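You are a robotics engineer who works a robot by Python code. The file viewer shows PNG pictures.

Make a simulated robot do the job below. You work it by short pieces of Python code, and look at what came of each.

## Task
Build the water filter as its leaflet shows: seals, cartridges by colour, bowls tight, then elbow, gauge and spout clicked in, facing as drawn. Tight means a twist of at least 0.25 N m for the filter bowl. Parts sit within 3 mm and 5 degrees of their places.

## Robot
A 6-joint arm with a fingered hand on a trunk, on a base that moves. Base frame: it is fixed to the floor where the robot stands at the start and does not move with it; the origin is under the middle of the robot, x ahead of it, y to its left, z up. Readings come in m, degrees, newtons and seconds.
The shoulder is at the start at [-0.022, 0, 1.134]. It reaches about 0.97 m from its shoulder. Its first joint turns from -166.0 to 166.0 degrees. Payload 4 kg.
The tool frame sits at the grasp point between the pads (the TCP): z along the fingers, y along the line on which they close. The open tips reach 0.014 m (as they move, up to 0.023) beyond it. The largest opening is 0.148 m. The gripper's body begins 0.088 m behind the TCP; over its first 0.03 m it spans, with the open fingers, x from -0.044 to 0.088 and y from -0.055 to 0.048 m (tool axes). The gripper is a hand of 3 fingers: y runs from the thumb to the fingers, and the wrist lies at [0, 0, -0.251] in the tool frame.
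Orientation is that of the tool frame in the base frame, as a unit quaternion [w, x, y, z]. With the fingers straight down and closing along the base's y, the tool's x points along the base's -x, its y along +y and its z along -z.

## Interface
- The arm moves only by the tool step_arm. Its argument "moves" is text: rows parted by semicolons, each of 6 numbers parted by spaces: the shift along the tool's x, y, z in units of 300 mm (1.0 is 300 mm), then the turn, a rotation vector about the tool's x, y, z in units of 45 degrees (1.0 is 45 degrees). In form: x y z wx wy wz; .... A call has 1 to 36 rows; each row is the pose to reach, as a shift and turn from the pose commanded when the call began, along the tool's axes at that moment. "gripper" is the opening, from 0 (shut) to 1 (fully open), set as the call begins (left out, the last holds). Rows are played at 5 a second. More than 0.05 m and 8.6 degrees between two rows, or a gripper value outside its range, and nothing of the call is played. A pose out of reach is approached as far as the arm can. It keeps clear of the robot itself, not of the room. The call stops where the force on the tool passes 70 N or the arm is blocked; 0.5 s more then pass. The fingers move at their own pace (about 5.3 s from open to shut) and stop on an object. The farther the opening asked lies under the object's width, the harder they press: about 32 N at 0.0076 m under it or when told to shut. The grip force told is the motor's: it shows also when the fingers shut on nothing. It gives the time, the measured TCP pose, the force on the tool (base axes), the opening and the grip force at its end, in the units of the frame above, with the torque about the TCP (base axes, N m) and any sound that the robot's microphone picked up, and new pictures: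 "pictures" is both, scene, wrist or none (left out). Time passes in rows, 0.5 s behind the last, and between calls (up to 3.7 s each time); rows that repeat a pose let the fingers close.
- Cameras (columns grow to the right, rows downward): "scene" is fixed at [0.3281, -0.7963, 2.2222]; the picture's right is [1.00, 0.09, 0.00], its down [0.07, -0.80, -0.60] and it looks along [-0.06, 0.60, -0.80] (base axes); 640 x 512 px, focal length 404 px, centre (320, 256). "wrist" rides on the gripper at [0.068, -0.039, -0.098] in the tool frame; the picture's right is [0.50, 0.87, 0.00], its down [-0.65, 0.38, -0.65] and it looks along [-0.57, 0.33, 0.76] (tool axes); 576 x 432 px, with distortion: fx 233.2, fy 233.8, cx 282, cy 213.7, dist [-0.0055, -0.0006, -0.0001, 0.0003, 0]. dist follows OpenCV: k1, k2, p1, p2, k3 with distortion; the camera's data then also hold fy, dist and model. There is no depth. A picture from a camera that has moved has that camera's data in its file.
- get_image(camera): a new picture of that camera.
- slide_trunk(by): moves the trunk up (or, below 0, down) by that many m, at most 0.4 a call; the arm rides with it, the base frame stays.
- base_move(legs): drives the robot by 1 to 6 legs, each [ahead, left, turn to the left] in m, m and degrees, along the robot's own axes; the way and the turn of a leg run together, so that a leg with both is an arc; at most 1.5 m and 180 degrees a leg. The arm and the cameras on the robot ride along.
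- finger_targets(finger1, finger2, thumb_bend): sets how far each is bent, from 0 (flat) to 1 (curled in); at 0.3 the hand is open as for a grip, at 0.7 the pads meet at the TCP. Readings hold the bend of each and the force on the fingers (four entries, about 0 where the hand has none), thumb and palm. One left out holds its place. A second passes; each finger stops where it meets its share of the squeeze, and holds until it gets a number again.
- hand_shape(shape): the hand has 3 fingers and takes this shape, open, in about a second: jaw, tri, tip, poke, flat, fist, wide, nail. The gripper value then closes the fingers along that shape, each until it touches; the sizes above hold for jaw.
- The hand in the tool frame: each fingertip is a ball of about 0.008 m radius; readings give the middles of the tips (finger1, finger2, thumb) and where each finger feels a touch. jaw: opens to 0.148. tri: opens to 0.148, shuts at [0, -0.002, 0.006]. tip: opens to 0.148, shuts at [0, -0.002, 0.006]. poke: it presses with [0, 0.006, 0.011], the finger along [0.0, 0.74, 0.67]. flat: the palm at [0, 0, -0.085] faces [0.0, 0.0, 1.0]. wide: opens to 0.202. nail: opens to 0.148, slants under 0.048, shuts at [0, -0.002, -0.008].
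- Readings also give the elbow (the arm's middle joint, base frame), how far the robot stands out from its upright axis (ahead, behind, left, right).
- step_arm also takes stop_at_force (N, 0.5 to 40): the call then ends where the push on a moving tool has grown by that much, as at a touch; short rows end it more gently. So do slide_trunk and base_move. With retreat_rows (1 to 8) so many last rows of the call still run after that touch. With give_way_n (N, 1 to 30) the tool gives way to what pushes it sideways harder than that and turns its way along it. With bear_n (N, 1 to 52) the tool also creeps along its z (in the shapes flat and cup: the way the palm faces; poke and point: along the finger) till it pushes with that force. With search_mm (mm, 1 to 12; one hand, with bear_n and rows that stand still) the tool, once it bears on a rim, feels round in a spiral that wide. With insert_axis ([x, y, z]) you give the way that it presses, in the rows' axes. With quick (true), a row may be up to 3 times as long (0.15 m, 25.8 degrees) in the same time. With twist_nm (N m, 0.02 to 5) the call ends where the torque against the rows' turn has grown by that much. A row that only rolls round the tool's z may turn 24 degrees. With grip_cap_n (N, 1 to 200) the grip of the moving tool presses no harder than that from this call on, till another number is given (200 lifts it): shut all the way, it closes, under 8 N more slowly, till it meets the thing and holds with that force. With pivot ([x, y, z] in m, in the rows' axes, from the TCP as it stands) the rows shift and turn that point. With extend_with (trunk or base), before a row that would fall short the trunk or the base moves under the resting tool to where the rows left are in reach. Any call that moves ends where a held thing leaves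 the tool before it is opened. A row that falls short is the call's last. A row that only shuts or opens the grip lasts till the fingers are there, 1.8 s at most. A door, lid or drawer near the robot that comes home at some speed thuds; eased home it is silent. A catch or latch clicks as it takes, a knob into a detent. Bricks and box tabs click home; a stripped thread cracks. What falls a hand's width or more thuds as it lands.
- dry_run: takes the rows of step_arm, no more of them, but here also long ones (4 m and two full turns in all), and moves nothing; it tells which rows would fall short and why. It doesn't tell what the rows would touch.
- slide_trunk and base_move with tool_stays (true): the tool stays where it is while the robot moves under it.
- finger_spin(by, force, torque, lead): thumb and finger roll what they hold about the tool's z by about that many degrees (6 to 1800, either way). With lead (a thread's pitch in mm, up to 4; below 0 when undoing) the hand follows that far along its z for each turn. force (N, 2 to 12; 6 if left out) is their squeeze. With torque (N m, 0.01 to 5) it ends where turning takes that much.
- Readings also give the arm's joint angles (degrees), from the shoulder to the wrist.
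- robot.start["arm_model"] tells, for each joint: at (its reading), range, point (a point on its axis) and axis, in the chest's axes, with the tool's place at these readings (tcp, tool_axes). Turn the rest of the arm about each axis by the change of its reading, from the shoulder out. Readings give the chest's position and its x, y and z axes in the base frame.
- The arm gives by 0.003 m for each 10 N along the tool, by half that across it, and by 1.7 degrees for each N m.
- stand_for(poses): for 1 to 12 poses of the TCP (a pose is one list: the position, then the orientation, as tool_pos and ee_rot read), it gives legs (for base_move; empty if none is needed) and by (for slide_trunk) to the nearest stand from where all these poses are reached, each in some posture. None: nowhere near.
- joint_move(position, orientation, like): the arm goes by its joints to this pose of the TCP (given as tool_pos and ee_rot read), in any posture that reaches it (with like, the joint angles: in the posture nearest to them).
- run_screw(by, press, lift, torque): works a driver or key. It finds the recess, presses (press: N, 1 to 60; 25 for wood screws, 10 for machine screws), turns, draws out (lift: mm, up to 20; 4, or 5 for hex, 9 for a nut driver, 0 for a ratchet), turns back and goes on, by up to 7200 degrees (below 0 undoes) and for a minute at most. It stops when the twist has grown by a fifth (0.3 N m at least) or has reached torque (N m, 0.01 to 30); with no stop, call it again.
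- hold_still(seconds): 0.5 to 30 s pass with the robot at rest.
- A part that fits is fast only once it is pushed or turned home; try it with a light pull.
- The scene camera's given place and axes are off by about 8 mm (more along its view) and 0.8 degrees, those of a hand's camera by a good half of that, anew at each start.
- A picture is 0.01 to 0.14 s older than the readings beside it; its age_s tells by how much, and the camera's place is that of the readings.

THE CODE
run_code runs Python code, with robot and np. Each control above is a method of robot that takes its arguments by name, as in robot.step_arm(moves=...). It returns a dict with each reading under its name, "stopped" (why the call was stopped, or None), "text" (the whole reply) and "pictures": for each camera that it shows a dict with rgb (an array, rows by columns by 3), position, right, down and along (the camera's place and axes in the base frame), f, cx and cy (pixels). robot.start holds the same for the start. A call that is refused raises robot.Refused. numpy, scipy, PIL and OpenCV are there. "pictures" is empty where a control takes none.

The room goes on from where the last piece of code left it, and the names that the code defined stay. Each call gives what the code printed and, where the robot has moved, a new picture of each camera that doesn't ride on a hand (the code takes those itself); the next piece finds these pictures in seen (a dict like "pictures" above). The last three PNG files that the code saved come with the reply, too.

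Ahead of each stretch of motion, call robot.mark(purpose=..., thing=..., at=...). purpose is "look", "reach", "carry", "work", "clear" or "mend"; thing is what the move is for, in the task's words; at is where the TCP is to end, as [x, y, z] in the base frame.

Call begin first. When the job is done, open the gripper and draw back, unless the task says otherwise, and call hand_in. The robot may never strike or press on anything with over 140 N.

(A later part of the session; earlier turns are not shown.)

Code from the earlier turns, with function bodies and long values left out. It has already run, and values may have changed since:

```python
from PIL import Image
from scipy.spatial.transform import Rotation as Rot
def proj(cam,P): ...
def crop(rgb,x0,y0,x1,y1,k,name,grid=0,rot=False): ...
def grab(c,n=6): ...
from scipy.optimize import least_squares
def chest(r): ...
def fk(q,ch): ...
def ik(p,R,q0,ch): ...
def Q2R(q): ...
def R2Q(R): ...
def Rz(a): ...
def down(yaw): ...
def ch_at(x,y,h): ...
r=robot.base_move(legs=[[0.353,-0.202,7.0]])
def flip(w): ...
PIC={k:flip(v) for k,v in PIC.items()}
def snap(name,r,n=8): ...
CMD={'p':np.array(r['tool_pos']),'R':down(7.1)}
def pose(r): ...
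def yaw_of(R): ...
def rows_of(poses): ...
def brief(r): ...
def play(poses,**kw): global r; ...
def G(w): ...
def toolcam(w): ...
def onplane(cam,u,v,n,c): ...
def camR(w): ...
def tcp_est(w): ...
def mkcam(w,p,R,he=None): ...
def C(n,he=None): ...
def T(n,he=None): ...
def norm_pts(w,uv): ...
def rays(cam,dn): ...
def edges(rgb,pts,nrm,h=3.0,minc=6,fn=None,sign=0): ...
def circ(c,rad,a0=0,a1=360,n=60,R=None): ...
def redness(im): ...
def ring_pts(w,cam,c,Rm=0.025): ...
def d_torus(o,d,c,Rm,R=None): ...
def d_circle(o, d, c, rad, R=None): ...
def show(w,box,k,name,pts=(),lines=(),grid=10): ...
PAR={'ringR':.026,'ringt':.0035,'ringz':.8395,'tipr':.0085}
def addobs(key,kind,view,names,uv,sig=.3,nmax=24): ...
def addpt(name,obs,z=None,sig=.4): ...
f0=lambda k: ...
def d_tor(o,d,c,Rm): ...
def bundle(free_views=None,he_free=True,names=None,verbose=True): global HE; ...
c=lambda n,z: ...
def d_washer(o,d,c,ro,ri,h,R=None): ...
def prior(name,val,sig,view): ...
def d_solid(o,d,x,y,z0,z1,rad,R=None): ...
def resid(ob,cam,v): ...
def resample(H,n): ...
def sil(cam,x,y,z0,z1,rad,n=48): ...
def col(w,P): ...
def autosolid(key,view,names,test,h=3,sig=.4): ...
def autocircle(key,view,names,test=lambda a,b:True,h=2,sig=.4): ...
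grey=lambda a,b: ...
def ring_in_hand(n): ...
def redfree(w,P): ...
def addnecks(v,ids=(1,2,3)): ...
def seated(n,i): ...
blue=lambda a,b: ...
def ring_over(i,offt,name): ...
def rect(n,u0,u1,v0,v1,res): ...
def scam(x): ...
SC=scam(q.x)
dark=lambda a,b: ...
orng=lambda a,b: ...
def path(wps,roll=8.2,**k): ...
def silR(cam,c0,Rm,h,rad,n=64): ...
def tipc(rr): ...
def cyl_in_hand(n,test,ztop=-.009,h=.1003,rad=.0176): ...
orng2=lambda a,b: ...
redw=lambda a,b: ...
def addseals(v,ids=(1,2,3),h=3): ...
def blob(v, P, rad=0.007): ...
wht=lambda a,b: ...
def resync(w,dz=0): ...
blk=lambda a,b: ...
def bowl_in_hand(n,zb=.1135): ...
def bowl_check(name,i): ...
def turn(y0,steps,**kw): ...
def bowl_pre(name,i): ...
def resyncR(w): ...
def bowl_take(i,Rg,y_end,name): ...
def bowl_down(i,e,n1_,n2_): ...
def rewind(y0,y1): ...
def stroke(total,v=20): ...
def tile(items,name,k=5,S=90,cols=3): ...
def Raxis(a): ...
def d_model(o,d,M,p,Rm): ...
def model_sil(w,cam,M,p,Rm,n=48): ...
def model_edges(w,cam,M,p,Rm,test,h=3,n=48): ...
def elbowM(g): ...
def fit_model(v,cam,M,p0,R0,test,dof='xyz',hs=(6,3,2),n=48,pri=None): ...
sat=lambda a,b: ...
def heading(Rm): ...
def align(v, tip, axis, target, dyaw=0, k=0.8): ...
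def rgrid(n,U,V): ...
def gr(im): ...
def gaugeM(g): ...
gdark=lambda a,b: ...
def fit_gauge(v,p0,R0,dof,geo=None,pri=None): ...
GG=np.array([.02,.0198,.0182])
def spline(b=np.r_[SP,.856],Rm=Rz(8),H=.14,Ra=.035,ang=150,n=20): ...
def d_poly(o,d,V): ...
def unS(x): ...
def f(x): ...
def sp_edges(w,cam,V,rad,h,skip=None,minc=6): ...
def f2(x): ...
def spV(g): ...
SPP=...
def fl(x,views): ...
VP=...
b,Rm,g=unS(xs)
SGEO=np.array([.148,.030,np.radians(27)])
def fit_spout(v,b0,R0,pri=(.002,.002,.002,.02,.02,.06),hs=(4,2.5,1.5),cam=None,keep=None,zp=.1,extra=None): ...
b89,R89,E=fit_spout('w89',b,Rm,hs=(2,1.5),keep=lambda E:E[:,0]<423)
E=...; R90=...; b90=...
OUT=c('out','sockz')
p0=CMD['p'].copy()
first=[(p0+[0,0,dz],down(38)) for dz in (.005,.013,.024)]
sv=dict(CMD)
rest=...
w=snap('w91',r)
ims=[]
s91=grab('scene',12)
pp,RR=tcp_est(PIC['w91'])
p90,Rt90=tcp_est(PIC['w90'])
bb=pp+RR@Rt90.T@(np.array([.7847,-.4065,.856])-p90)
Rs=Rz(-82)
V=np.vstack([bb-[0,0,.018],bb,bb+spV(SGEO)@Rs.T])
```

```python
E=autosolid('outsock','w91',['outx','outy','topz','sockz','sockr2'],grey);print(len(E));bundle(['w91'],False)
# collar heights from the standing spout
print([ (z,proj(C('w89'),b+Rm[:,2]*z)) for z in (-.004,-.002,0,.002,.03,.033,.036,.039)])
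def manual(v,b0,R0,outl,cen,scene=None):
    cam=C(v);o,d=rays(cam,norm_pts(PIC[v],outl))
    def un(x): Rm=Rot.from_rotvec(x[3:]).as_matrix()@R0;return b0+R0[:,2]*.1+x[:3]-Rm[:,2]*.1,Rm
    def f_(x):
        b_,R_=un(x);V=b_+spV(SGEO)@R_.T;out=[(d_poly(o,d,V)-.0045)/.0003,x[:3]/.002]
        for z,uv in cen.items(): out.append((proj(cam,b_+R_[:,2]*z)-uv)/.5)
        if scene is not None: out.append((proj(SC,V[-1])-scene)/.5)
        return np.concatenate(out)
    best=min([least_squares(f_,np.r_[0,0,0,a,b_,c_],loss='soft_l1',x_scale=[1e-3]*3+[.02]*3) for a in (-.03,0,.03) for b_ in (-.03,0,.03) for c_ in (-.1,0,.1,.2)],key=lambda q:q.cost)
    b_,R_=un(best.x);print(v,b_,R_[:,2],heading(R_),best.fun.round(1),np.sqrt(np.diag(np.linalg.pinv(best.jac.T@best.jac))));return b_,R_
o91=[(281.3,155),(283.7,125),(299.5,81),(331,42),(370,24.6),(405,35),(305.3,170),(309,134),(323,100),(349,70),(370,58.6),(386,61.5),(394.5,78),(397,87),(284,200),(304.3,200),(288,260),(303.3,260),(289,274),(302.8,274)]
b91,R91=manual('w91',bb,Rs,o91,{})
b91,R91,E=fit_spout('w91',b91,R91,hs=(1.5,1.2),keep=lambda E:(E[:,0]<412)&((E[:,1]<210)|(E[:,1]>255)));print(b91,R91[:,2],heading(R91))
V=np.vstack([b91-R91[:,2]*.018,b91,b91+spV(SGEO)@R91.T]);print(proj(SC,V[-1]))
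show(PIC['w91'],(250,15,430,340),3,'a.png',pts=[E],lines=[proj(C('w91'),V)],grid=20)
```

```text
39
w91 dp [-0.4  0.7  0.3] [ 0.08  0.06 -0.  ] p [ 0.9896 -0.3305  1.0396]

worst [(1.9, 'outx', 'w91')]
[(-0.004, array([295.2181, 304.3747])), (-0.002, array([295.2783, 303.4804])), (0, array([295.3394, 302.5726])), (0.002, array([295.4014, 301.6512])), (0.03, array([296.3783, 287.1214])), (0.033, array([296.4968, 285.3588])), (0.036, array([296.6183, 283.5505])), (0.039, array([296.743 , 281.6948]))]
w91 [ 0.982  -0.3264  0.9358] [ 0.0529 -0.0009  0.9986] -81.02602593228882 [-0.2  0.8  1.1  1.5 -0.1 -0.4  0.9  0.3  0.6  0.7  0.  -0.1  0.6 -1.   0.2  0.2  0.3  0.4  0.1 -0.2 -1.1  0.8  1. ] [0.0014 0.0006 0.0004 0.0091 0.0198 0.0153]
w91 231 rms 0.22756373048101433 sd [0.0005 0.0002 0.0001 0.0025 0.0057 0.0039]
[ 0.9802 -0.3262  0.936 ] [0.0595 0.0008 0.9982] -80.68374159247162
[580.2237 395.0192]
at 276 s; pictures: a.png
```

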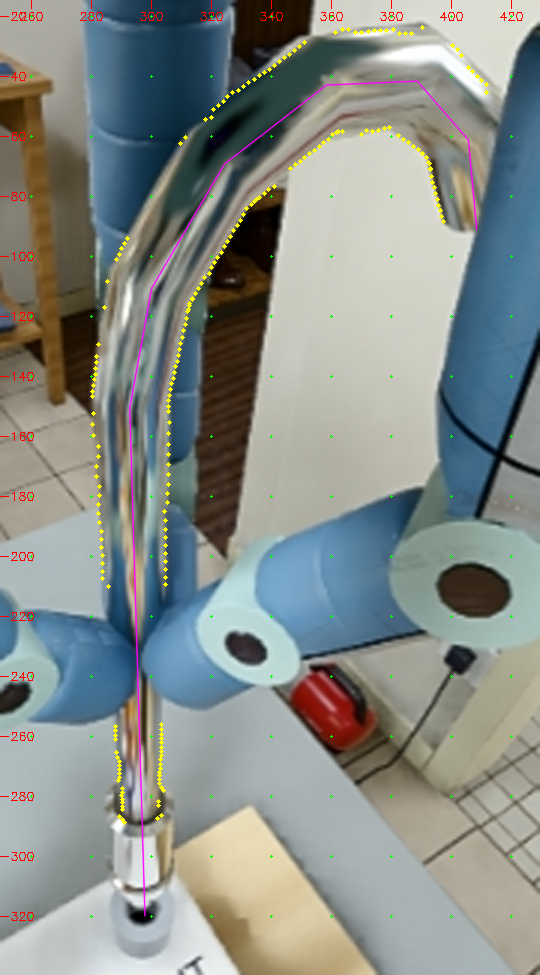

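```python
o89=[(293.5,160),(299,129),(318,87),(352,51.5),(393,35.8),(421,45),(316.5,166),(321.5,140),(338,106),(365,77.7),(390,66),(407.3,90),(292.4,195),(312.8,195),(289.9,260),(304.8,260),(289.4,276),(302.9,276)]
crop(PIC['w90']['rgb'],270,15,430,225,5,'b.png',10)
CEN={'w89':[(296.0,284.6),(294.6,303.3)],'w90':[(294.5,283.3),(294.5,302.3)],'w91':[(296.3,283.5),(296.6,303.2)]}
E91=E[(E[:,1]<276)]
OUTL={'w89':np.array(o89),'w91':np.vstack([o91])}
def pose6(x,b0,R0): Rm=Rot.from_rotvec(x[3:6]).as_matrix()@R0;return b0+x[:3],Rm
def linres(v,uv,A,u):
    o,d=rays(C(v),norm_pts(PIC[v],uv));n=np.cross(d,u);n/=np.linalg.norm(n,axis=1)[:,None];return n@(A-o)
def fj(x,scene=True,ret=False):
    g=x[12:15];rad=x[15];zc=x[16:18];ps={'w89':pose6(x[:6],np.array([.7847,-.4066,.856]),Rz(8)),'w91':pose6(x[6:12],bb,Rs)}
    if ret: return ps,g,rad,zc
    out=[[x[2]/1e-4]]
    for v,(b_,R_) in ps.items():
        cam=C(v);V=b_+spV(g)@R_.T;o,d=rays(cam,norm_pts(PIC[v],OUTL[v]));out.append((d_poly(o,d,V)-rad)/.0002)
        for z,uv in zip(zc,CEN[v]): out.append((proj(cam,b_+R_[:,2]*z)-uv)/.4)
    b_,R_=ps['w89'];V=b_+spV(g)@R_.T
    for v in ('w88','w80','w81','w30','w26'): out.append(linres(v,SPP[v],b_,R_[:,2])/.0008)
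    for v in ('w30','w26','w87'):
        for k,uv in VP[v].items():
            o,d=rays(C(v),norm_pts(PIC[v],[uv]));out.append(np.cross(d[0],V[k]-o)/.001)
    out.append((proj(C('w89'),V[-1])[1:]-99)/2)
    b_,R_=ps['w91'];V=b_+spV(g)@R_.T;out.append((proj(C('w91'),V[-1])[1:]-89)/2)
    pp,RR=PIC['w91']['pose'];X=b_+R_[:,2]*(pp[2]-.005-b_[2]);out.append(((RR.T@(X-pp))[:2]-[.001,.002])/.0008)
    if scene:
        off=proj(SC,OUT)-[540.2,397.4];out.append((proj(SC,V[-1])-off-[582.6,395.3])/.6);out.append((proj(SC,b_+R_[:,2]*zc[0])-off-[551.4,388.6])/.5)
    return np.concatenate(out)
x0=np.r_[0,0,0,0,.02,0,np.zeros(6),SGEO,.0045,.034,-.002]
for sc in (False,True):
    q=least_squares(fj,x0,args=(sc,),loss='soft_l1',x_scale=([1e-3]*3+[.02]*3)*2+[1e-3,1e-3,.01,1e-4,1e-3,1e-3]);ps,g,rad,zc=fj(q.x,ret=True)
    print(g[:2],np.degrees(g[2]),rad,zc,q.cost)
    for v,(b_,R_) in ps.items(): print(v,b_,R_[:,2],heading(R_))
    print(np.sqrt(np.diag(np.linalg.pinv(q.jac.T@q.jac))));print(q.fun.round(1))
    b_,R_=ps['w91'];V=b_+spV(g)@R_.T;print(proj(SC,V[-1]),proj(SC,OUT))
```

```text
[0.1487 0.0294] 26.667068887278038 0.004665868176676758 [ 0.0347 -0.0017] 23.525064826297857
w89 [ 0.7838 -0.4066  0.856 ] [0.0286 0.0014 0.9996] 6.222652630648126
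w91 [ 0.9879 -0.3287  0.9351] [0.0243 0.009  0.9997] -82.31130350903577
[0.0003 0.0005 0.0001 0.0059 0.0036 0.0127 0.0007 0.0003 0.0003 0.0035 0.007  0.0133 0.0004 0.0003 0.0041 0.0001 0.0012 0.0017]
[-0.   0.  -0.8 -0.7 -1.  -0.8  0.2  0.4 -0.6 -0.7 -1.5 -4.  -0.2 -0.1  0.1  1.  -0.3  1.  -0.2 -0.9 -0.8 -1.   0.2  0.1  0.3  0.6  1.5 -0.6 -1.7
  0.6  0.6  1.   0.5 -0.9 -0.4  0.6 -1.1  0.7 -0.1  0.9  1.   0.7  0.4 -0.3  0.7 -0.  -0.3 -1.3 -1.2 -0.6  0.3  0.  -0.4  0.3  0.4 -0.  -1.1  1.6
  0.6 -0.3 -0.2  0.1 -0.5 -0.1 -0.1  0.2 -1.2 -0.7  0.9  0.3 -0.3  1.7  0.9  0.2  0.9 -0.9 -0.4  1.2 -1.7  0.9 -1.2 -0.9 -1.1  0.8  0.3]
[580.6504 394.8352] [539.7545 397.2975]
[0.1485 0.0296] 26.577577440043417 0.004674614957533143 [ 0.0348 -0.0015] 25.30243726180113
w89 [ 0.7838 -0.4067  0.856 ] [0.0286 0.002  0.9996] 6.42087045436539
w91 [ 0.9878 -0.3287  0.9351] [0.0268 0.0078 0.9996] -82.16811561563317
[0.0003 0.0005 0.0001 0.0059 0.0036 0.0125 0.0006 0.0003 0.0003 0.0034 0.0068 0.013  0.0004 0.0003 0.0043 0.0001 0.0011 0.0017]
[-0.  -0.1 -0.8 -0.6 -0.9 -0.8  0.3  0.5 -0.7 -0.9 -1.5 -3.9 -0.1 -0.2  0.1  0.9 -0.4  1.  -0.3 -0.8 -0.8 -1.   0.2  0.2  0.4  0.6  1.5 -0.6 -1.5
  0.6  0.6  1.   0.7 -0.7 -0.5  0.4 -1.1  0.8 -0.1  0.9  0.9  0.7  0.4 -0.4  0.6 -0.1 -0.2 -1.3 -1.2 -0.7  0.4  0.1 -0.3  0.4  0.4 -0.  -1.1  1.6
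  0.6 -0.2 -0.2 -0.1 -0.2 -0.1 -0.1  0.3 -1.2 -0.7  0.9  0.3 -0.4  2.   0.9  0.1  1.1 -0.9 -0.4  1.2 -1.6  0.7 -1.1 -1.2 -1.4  0.6  0.4 -2.1 -0.4
 -0.2  0.5]
[580.8695 394.9821] [539.7545 397.2975]
at 276 s; pictures: b.png
```

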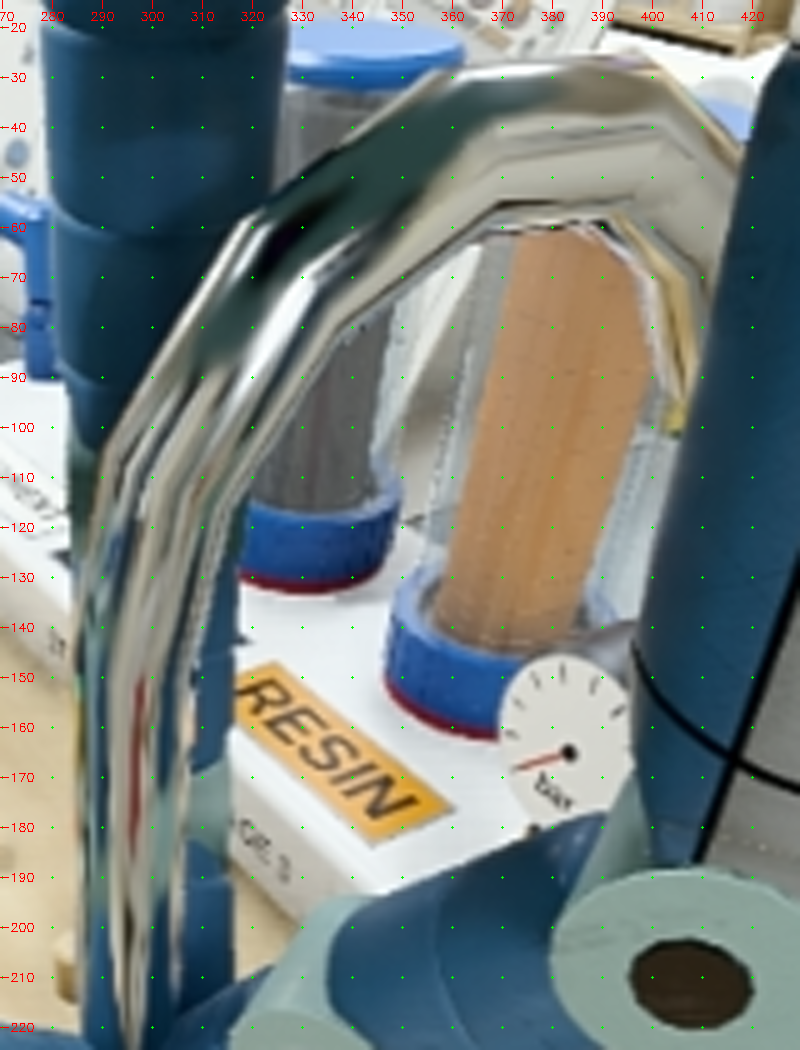

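```python
SGEO=np.array(g);SRAD=rad;ZC=zc.copy()
b91,R91=ps['w91'];tip=b91-R91[:,2]*.02
p1,R1=align('w91',tip,R91[:,2],OUT,dyaw=0,k=.8);print(p1,tip)
robot.mark(purpose='carry',thing='spout',at=[float(p1[0]),float(p1[1]),1.001])
poses=[(np.r_[p1[:2],z],R1) for z in (1.035,1.030,1.025,1.021,1.017,1.014,1.011,1.008,1.005,1.002,1.0005)]
play(poses,stop_at_force=4)
w=snap('w92',r)
crop(w['rgb'],265,245,330,335,9,'a.png',10)
crop(w['rgb'],270,15,430,225,5,'b.png',10)
```

```text
[ 0.9884 -0.3325  1.04  ] [ 0.9873 -0.3288  0.9151]
t 279.0 stop None | p [ 0.9896 -0.3335  1.    ] err [ 0.0012 -0.001  -0.0005] yaw -52.2 z [0.0187 0.0064] | F [0.1, -0.6, -0.8] M [-0.02, 0.0, 0.0] | w 0.0059 gf 25.3 [26.2, 24.1, 0.0, 0.0, 20.0, 0.0] | q [21.2, 46.4, 0.0, 56.0, 3.4, 69.9, -52.9]
    fingertips: [[0.0096, 0.0066, 0.005], [-0.0083, 0.005, 0.0051], [-0.0002, -0.0067, 0.004]]
    touch: [[0.0062, 0.0042, 0.0048], [-0.0035, 0.0041, 0.0052], [0.0009, -0.0029, 0.0048]]
    joints allow a turn about the tool's z of: [220.0, -120.0]
w92 cam in tool [ 0.0705 -0.0376 -0.0963] [-0.565   0.3296  0.7563] fk-tcp [ 0.0001 -0.0005  0.0016]
at 279 s; pictures: scene, a.png, b.png
```

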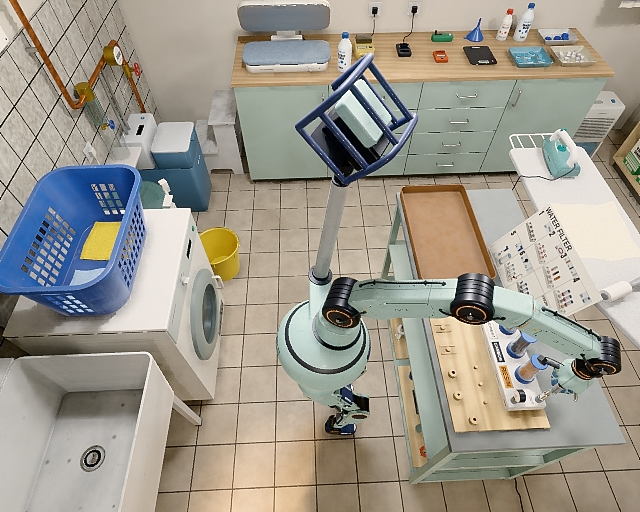

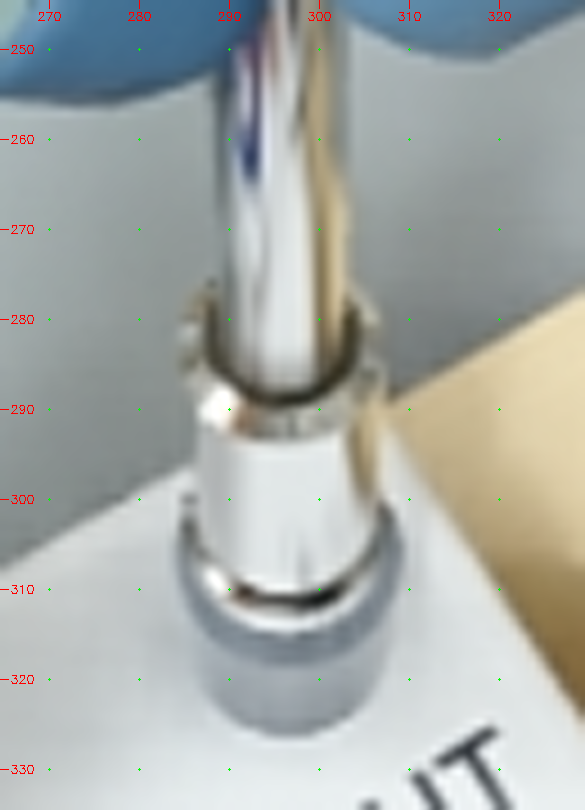

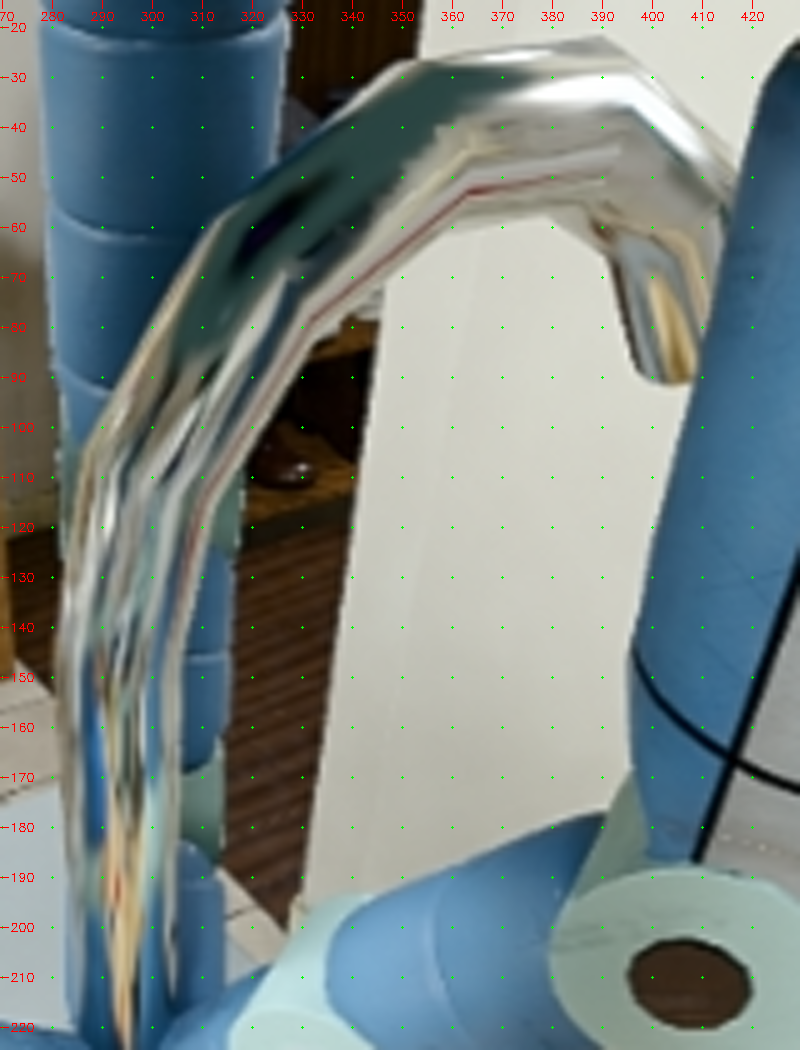

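```python
E=autosolid('outsock','w92',['outx','outy','topz','sockz','sockr2'],grey);print(len(E));bundle(['w92'],False)
pa,Ra_=PIC['w91']['pose'];pb,Rb_=PIC['w92']['pose'];D=Rb_@Ra_.T;b92=pb+D@(b91-pa);R92=D@R91;print(b92,R92[:,2],heading(R92))
s92=grab('scene',16)
V=np.vstack([b92,b92+spV(SGEO)@R92.T])
tips=np.array([b92+(spV(SGEO)@(Rz(d)@R92).T)[-1] for d in (-5,0,5,10)])
ft=pb+np.array(r['fingertips'])@Rb_.T
show(s92,(530,365,595,420),16,'a.png',pts=[proj(SC,tips),proj(SC,ft)],lines=[proj(SC,V),proj(SC,circ(OUT,.0108)),proj(SC,circ(np.r_[.9564,-.2545,.998],.03))])
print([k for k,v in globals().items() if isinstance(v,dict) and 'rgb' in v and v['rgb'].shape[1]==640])
print(PAR)
```

```text
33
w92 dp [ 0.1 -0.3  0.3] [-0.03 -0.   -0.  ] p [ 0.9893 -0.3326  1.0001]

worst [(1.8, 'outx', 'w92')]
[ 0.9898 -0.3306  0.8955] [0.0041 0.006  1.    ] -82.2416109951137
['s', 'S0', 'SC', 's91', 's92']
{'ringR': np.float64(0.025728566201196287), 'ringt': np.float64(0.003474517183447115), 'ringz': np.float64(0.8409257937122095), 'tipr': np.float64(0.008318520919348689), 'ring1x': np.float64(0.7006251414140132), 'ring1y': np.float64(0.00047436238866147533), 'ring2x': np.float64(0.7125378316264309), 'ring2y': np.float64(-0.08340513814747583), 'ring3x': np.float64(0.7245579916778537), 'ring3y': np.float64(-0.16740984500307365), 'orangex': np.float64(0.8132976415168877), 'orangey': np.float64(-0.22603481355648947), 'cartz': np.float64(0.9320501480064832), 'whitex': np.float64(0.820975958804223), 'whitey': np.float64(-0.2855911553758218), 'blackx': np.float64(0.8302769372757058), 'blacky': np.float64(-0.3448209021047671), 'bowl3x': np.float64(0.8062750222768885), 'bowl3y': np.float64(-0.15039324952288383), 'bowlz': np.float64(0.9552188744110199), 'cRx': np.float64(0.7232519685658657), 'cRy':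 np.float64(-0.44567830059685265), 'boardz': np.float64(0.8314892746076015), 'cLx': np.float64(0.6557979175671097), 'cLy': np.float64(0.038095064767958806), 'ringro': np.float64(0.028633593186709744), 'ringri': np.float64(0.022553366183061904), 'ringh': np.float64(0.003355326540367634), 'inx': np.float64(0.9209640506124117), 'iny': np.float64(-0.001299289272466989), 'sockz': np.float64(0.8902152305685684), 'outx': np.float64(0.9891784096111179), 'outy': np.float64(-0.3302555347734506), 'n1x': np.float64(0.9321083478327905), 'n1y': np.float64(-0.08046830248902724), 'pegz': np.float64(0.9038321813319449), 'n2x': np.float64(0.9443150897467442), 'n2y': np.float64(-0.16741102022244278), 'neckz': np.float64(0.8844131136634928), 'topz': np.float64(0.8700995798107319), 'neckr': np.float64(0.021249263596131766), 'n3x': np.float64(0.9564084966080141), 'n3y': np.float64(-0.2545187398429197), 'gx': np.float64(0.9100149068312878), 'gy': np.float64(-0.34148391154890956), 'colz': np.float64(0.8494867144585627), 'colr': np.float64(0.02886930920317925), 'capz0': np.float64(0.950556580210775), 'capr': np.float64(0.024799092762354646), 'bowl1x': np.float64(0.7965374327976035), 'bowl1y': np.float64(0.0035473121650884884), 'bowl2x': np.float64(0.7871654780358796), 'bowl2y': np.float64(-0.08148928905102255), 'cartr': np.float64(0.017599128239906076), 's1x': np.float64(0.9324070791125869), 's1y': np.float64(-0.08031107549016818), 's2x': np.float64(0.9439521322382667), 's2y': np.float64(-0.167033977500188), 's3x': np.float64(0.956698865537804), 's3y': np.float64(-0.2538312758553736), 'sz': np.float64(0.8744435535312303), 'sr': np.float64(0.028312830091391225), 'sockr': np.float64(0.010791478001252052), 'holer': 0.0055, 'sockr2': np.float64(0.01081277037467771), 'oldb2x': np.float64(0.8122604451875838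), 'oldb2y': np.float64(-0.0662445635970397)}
at 279 s; pictures: a.png
```

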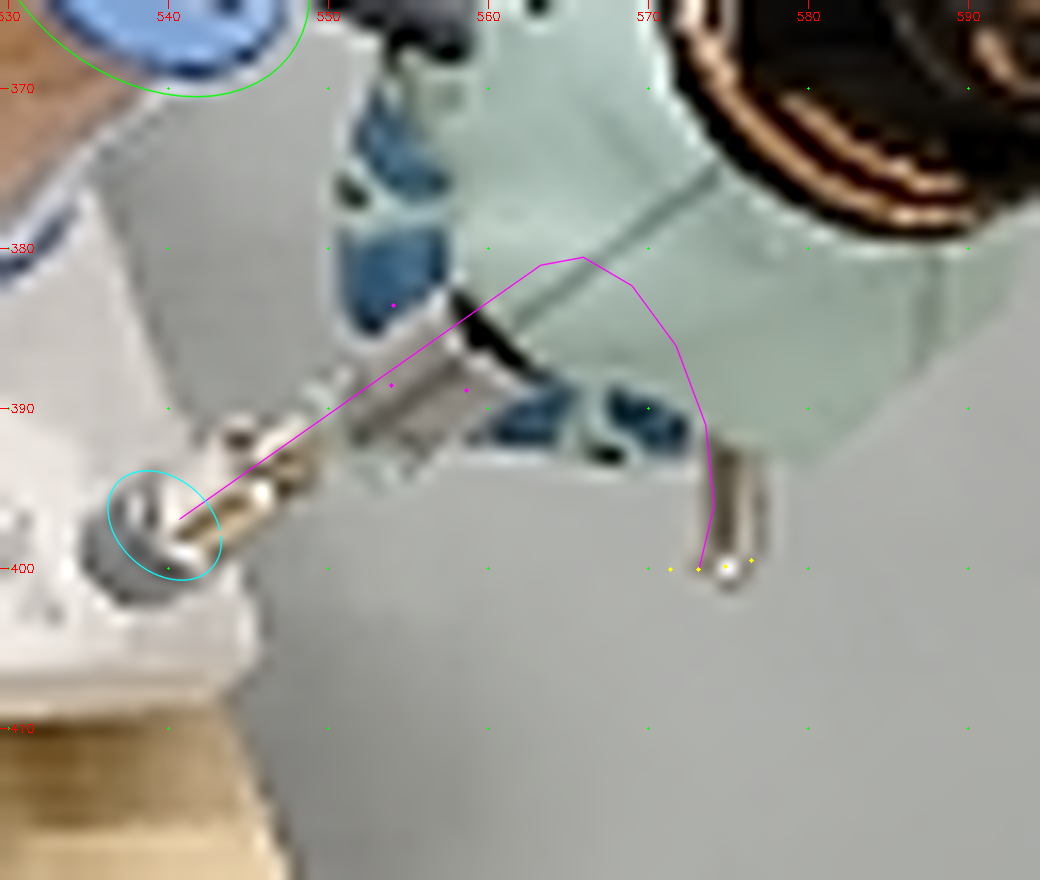

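```python
R2=Rz(-1.0)@CMD['R'];xy=CMD['p'][:2].copy()+[-.0005,0]
robot.mark(purpose='work',thing='spout',at=[float(xy[0]),float(xy[1]),0.996])
play([(np.r_[xy,z],R2) for z in (0.999,0.997,0.9955,0.9945)],stop_at_force=14)
w=snap('w93',r)
crop(w['rgb'],265,245,330,335,9,'a.png',10)
crop(w['rgb'],270,15,430,225,5,'b.png',10)
```

```text
t 280.1 stop None | p [ 0.988 -0.333  0.998] err [ 0.0001 -0.0005  0.0035] yaw -53.1 z [0.0233 0.0063] | F [1.1, 0.1, 2.3] M [-0.04, -0.01, 0.0] | w 0.0068 gf 24.7 [26.2, 25.0, 0.0, 0.0, 20.5, 0.0] | q [21.2, 46.2, 0.0, 57.0, 3.4, 69.0, -52.0]
    fingertips: [[0.0096, 0.0066, 0.005], [-0.0083, 0.005, 0.0051], [-0.0005, -0.0066, 0.0044]]
    touch: [[0.0055, 0.0044, 0.0049], [-0.0024, 0.0037, 0.0052], [0.0015, -0.0013, 0.004]]
    joints allow a turn about the tool's z of: [220.0, -120.0]
    heard: snap
w93 cam in tool [ 0.0687 -0.0383 -0.0963] [-0.5655  0.3278  0.7568] fk-tcp [ 0.0001 -0.0008  0.0004]
at 280 s; pictures: scene, a.png, b.png
```

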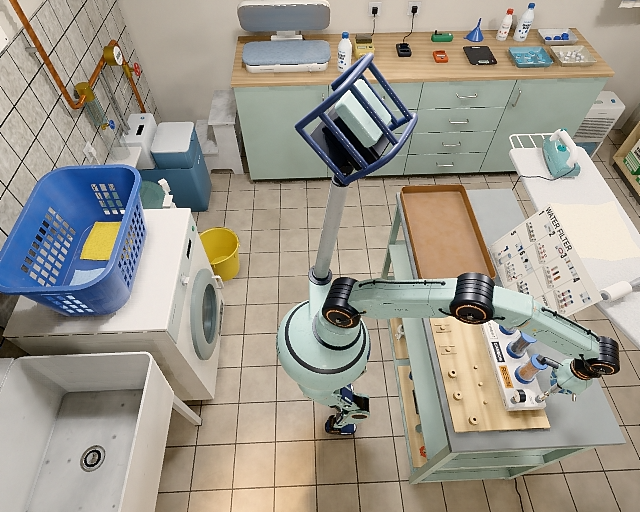

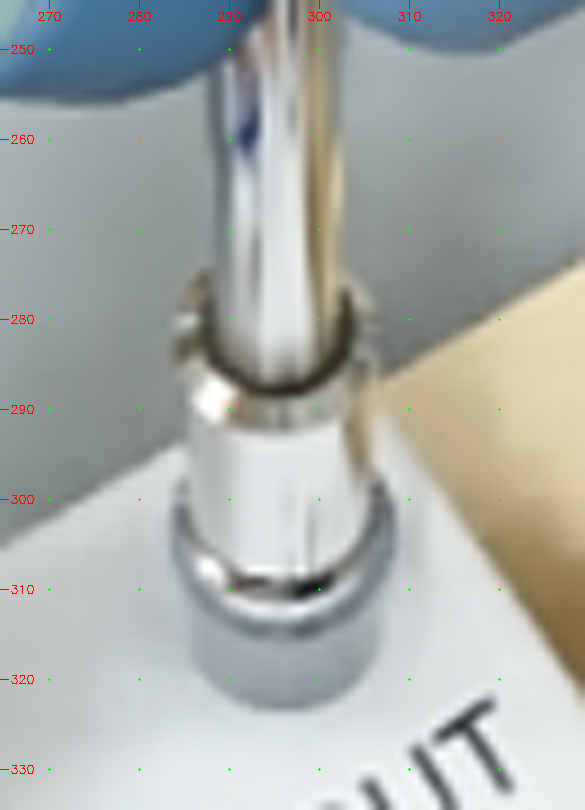

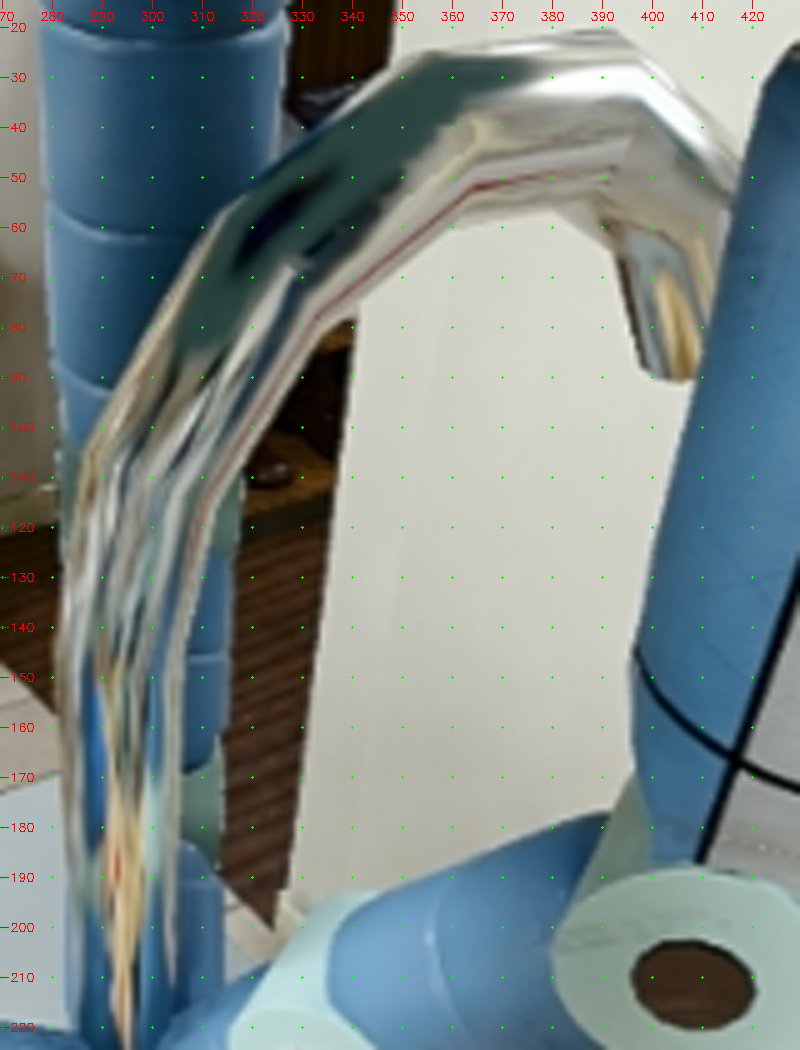

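```python
robot.mark(purpose='work',thing='spout',at=[float(xy[0]),float(xy[1]),0.998])
play([(np.r_[xy,z],R2) for z in (0.9965,0.998)])
w=snap('w94',r)
ims=[]
for v in ('w92','w93','w94'):
    crop(PIC[v]['rgb'],275,250,320,340,9,'c1.png',10);ims.append(np.array(Image.open('c1.png')))
Image.fromarray(np.hstack(ims)).save('a.png')
```

```text
t 280.7 stop None | p [ 0.9882 -0.3332  0.9979] err [ 0.0003 -0.0007 -0.0001] yaw -53.1 z [0.0206 0.0054] | F [-0.2, -1.0, -5.3] M [-0.01, -0.03, 0.02] | w 0.0066 gf 25.3 [25.4, 24.1, 0.1, 0.0, 19.6, 0.1] | q [21.2, 46.2, 0.0, 56.9, 3.4, 69.2, -51.9]
    fingertips: [[0.0096, 0.0066, 0.005], [-0.0083, 0.005, 0.0051], [-0.0005, -0.0066, 0.0044]]
    touch: [[0.0064, 0.0041, 0.0046], [-0.0024, 0.004, 0.0052], [0.0008, -0.0038, 0.0043]]
    joints allow a turn about the tool's z of: [220.0, -120.0]
w94 cam in tool [ 0.0687 -0.0384 -0.0962] [-0.565   0.3287  0.7568] fk-tcp [-0.     -0.0008  0.0005]
at 281 s; pictures: scene, c1.png, a.png
```

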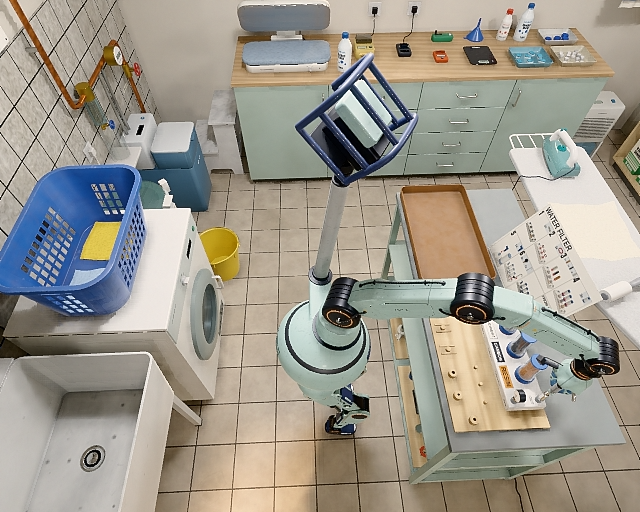

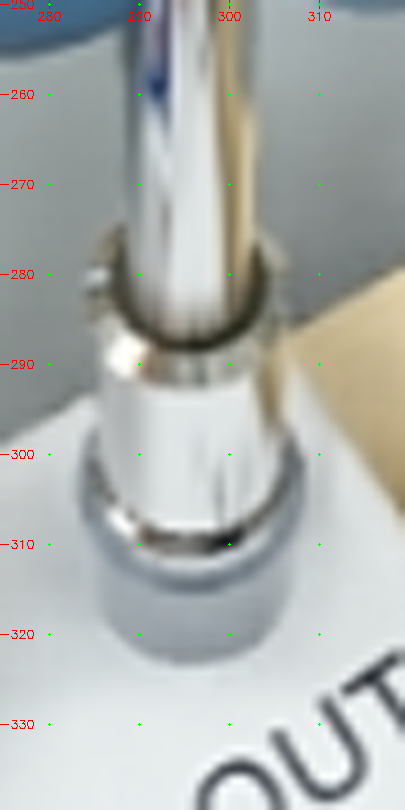

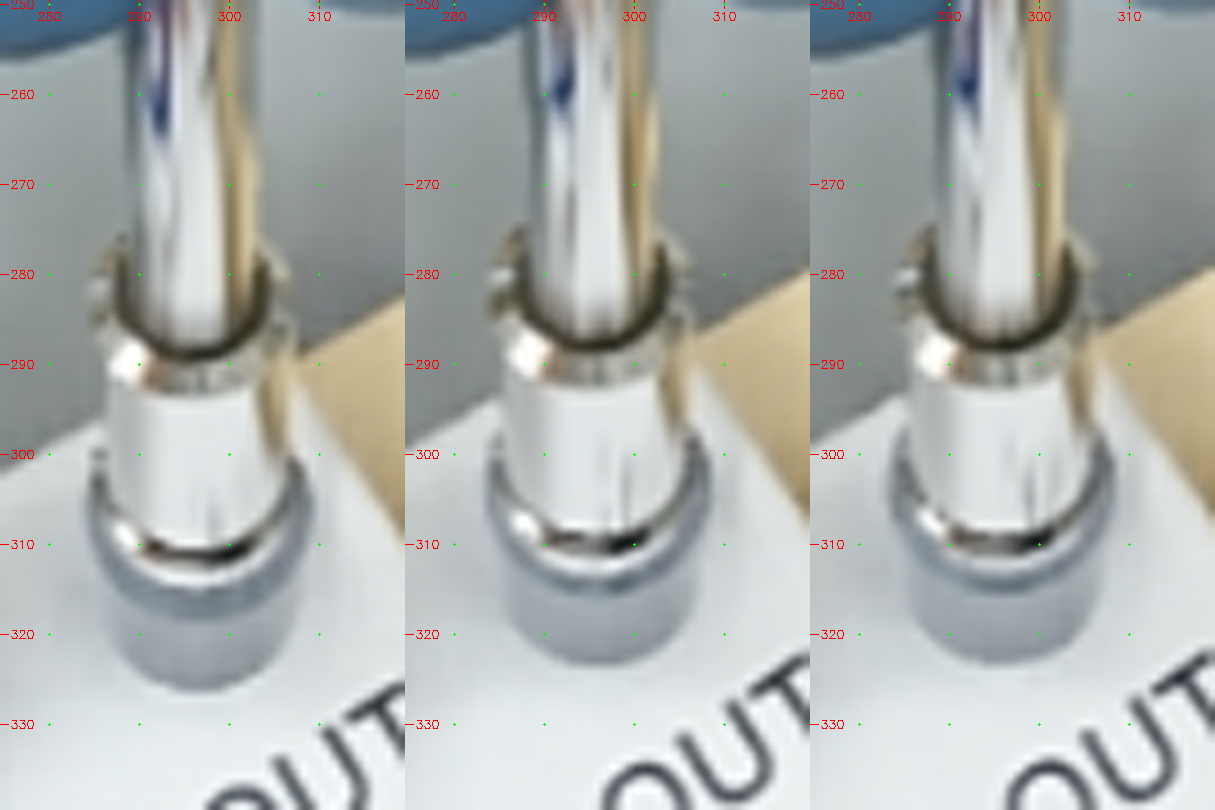

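```python
p0=CMD['p'].copy()
up=[(p0,CMD['R'])]*2+path([(np.array([0.9875,-0.3315,1.04]),down(-52)),(np.array([0.9865,-0.3305,1.115]),down(-52))],step=.025,blend=.01)
d=robot.dry_run(moves=rows_of(up+[(np.array([.80,-.20,1.15]),down(-22))]))['text'];print(d)
if d.startswith('every row'):
    robot.mark(purpose='clear',thing='spout',at=[0.9865,-0.3305,1.115])
    play(up,gripper=G(.032),grip_cap_n=8)
    w=snap('w95',r)
    Image.fromarray(w['rgb']).resize((1152,864),Image.LANCZOS).save('a.png')
```

```text
every row is in reach
fingertips at the last pose, as now bent (base frame): [[0.793, -0.191, 1.145], [0.809, -0.199, 1.145], [0.798, -0.207, 1.146]]
t 283.6 stop None | p [ 0.9857 -0.3323  1.1144] err [-0.0008 -0.0018 -0.0006] yaw -51.7 z [-0.0001  0.0045] | F [-0.1, -0.2, 0.1] M [0.03, 0.04, 0.0] | w 0.0315 gf 0.1 [0.0, 0.1, 0.1, 0.1, 0.0, 0.1] | q [21.4, 44.5, 0.0, 40.8, 2.9, 88.0, -52.4]
    fingertips: [[0.0212, 0.012, 0.0061], [-0.0221, 0.0123, 0.0056], [-0.0001, -0.0244, 0.0053]]
    joints allow a turn about the tool's z of: [220.0, -120.0]
w95 cam in tool [ 0.0691 -0.0381 -0.0963] [-0.5678  0.3253  0.7561] fk-tcp [0.001  0.0006 0.0009]
at 284 s; pictures: scene, a.png
```

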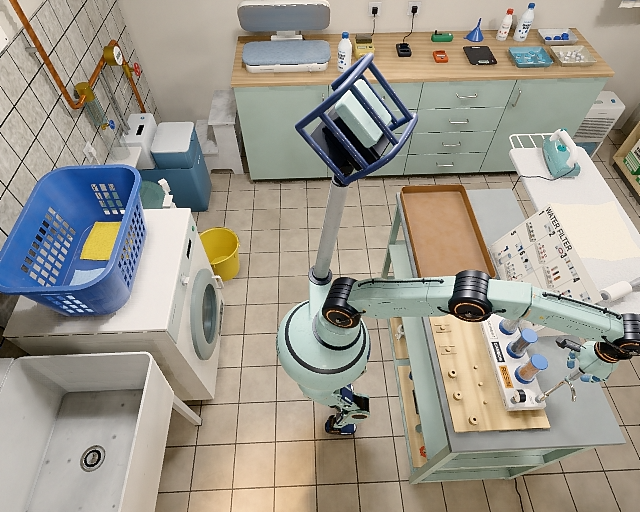

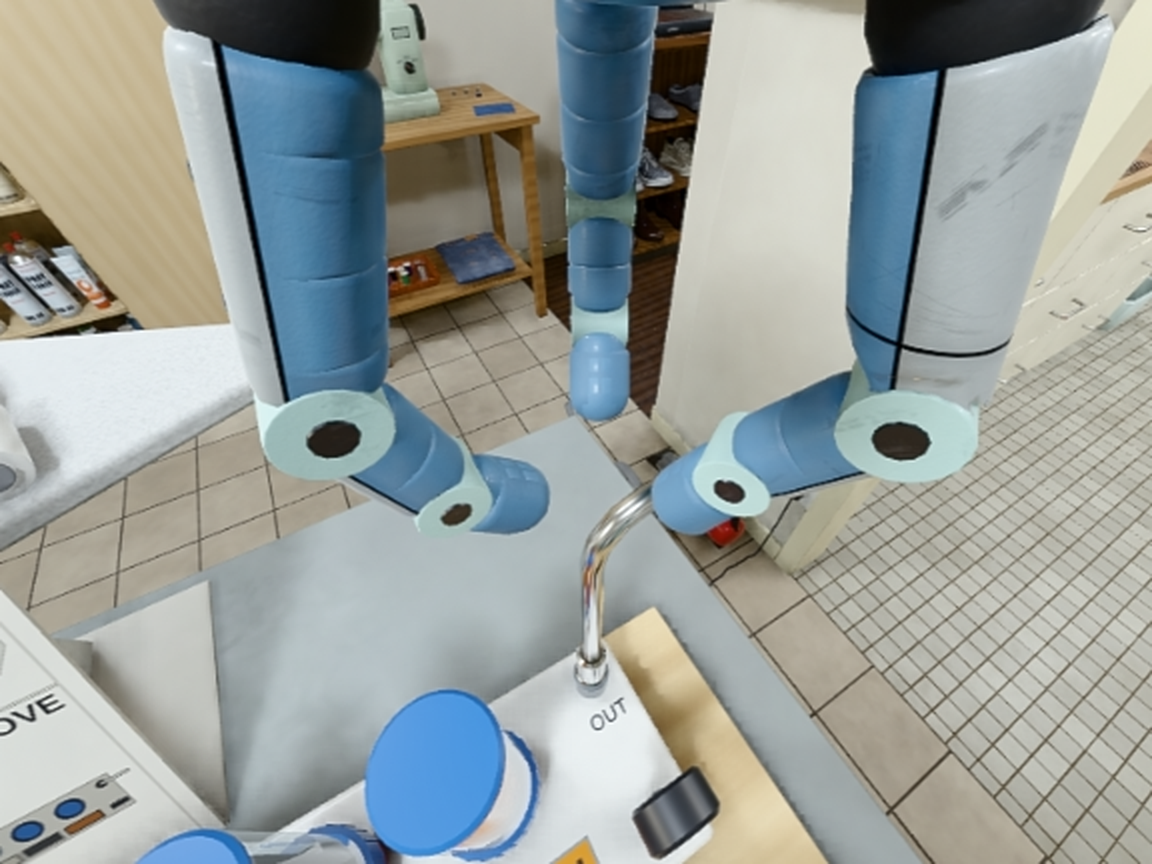

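```python
robot.mark(purpose='clear',thing='water filter',at=[0.78,-0.22,1.13])
play(path([(np.array([.90,-.285,1.135]),down(-40)),(np.array([.78,-.22,1.13]),down(-22))],step=.025,blend=.02),gripper=1,grip_cap_n=200)
w=snap('w96',r)
Image.fromarray(w['rgb']).resize((1440,1080),Image.LANCZOS).save('a.png')
s96=grab('scene',16);crop(s96['rgb'],420,190,620,440,4,'b.png',20)
```

```text
t 286.3 stop None | p [ 0.7802 -0.2206  1.1301] err [ 0.0002 -0.0006  0.0001] yaw -21.9 z [0.0047 0.0032] | F [-0.3, 0.1, 0.4] M [0.02, -0.01, -0.01] | w 0.1466 gf 0.1 [0.0, 0.0, 0.0, 0.0, 0.0, 0.0] | q [13.4, 4.5, 0.0, 103.7, 2.0, 64.7, -75.0]
    fingertips: [[0.0709, 0.0413, 0.0064], [-0.0711, 0.0412, 0.0061], [0.0005, -0.0818, 0.0065]]
    joints allow a turn about the tool's z of: [240.0, -90.0]
w96 cam in tool [ 0.0664 -0.0388 -0.0969] [-0.5659  0.3259  0.7572] fk-tcp [ 0.0005 -0.0007  0.0009]
at 286 s; pictures: scene, a.png, b.png
```

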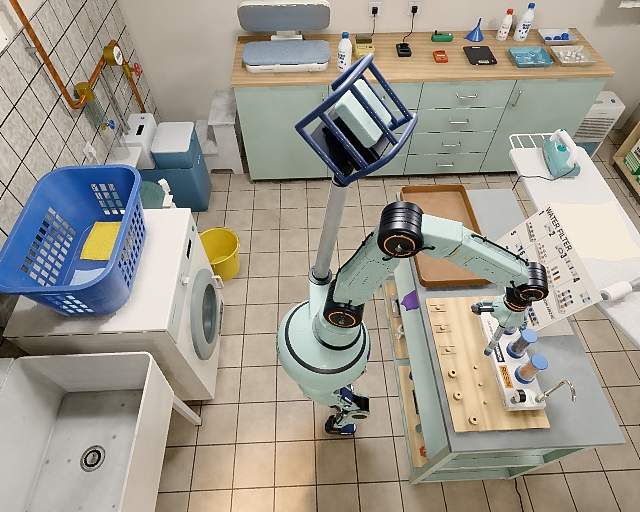

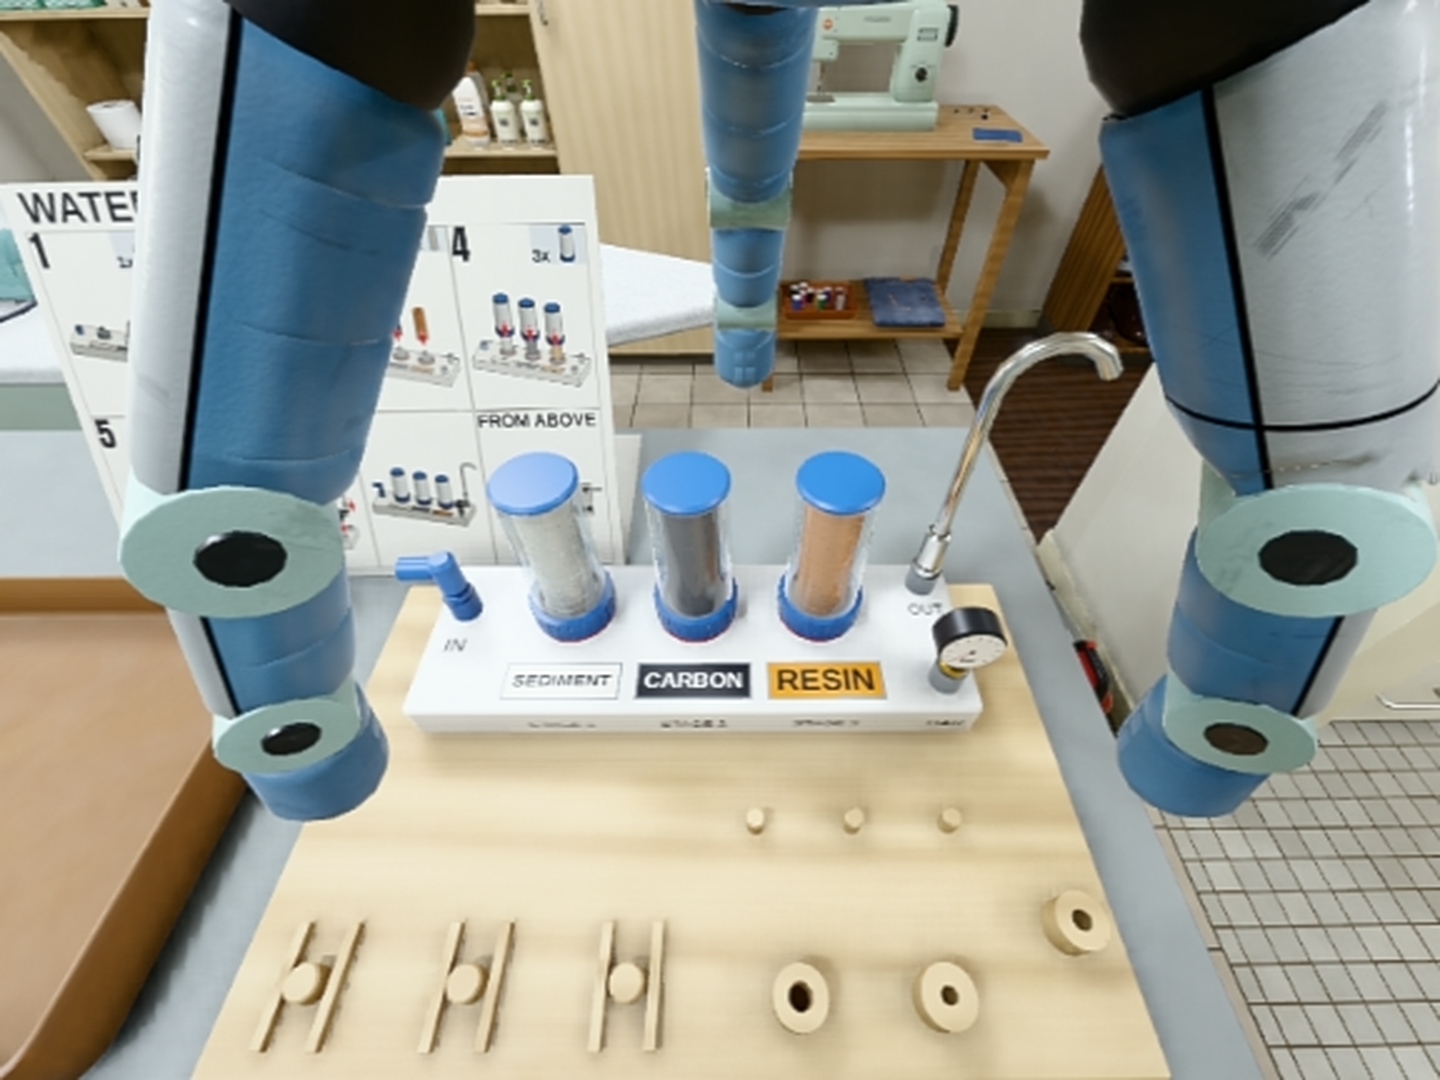

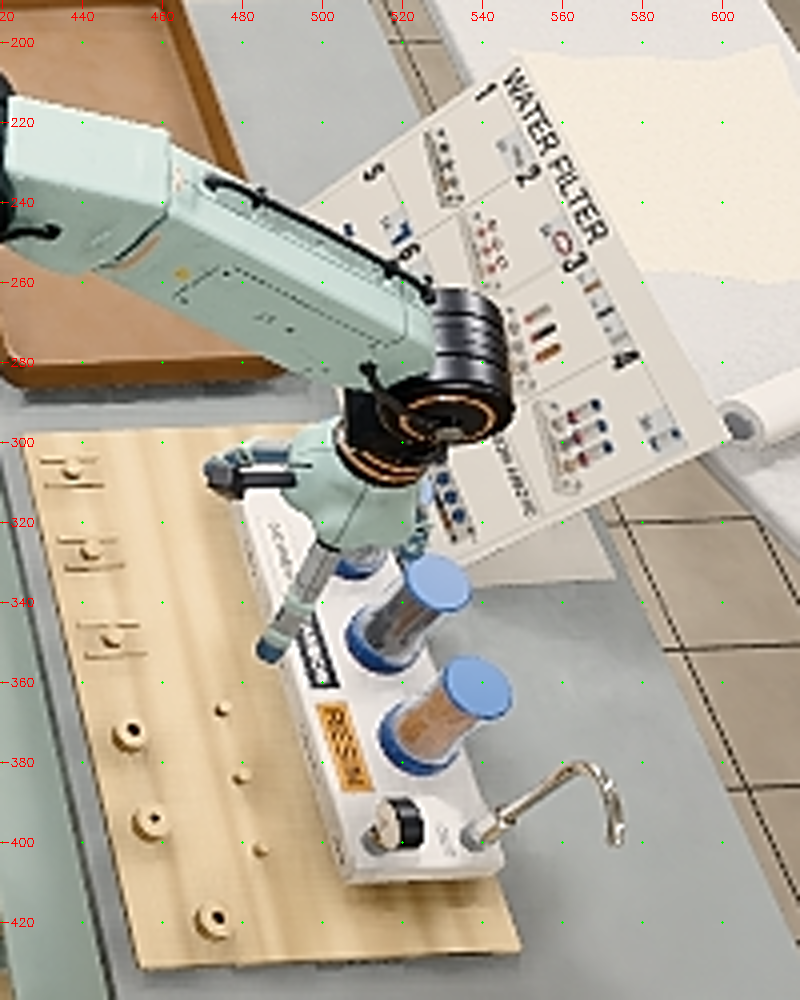

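```python
for v in ('w95','w96'):
    autosolid('outsock',v,['outx','outy','topz','sockz','sockr2'],grey);autosolid('gsock',v,['gx','gy','topz','sockz','sockr2'],grey)
    try: bundle([v],False)
    except Exception as e: print(e)
bF=np.r_[OUT[:2],.8935]
def VV(h): return np.vstack([bF,bF+spV(SGEO)@Rz(h).T])
show(PIC['w96'],(355,120,465,245),7,'c1.png',lines=[proj(C('w96'),VV(h)) for h in (-82,-87,-77)])
show(s96,(530,370,585,410),14,'c2.png',lines=[proj(SC,VV(h)) for h in (-82,-87,-77)])
A=np.array(Image.open('c1.png'));B=np.array(Image.open('c2.png'));B=np.vstack([B,np.zeros((len(A)-len(B),B.shape[1],3),np.uint8)])
Image.fromarray(np.hstack([A,B])).save('a.png')
crop(PIC['w96']['rgb'],135,160,250,230,9,'b.png',50)
crop(PIC['w95']['rgb'],0,370,80,432,12,'c.png',50)
p,Rm,g,pts=fit_gauge('w96',np.array([.91,-.3415,.9225]),Rz(188),'xyzw',geo=GG,pri=[.001]*3+[.05]*3);print(p,heading(Rm))
```

```text
w95 dp [ 0.5  0.3 -0.3] [ 0.03 -0.07  0.01] p [ 0.986  -0.3316  1.114 ]

worst [(2.2, 'gx', 'w95'), (2.0, 'outx', 'w95')]
w96 dp [-0.  0.  0.] [-0.    0.01  0.  ] p [ 0.7809 -0.2212  1.1303]

worst [(0.6, 'gx', 'w96'), (0.5, 'outx', 'w96')]
w96 37 28 rms 0.33 sd [0.0007 0.0004 0.001  0.0058]
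[ 0.9145 -0.344   0.916 ] -172.13693417419486
at 286 s; pictures: a.png, b.png, c.png
```

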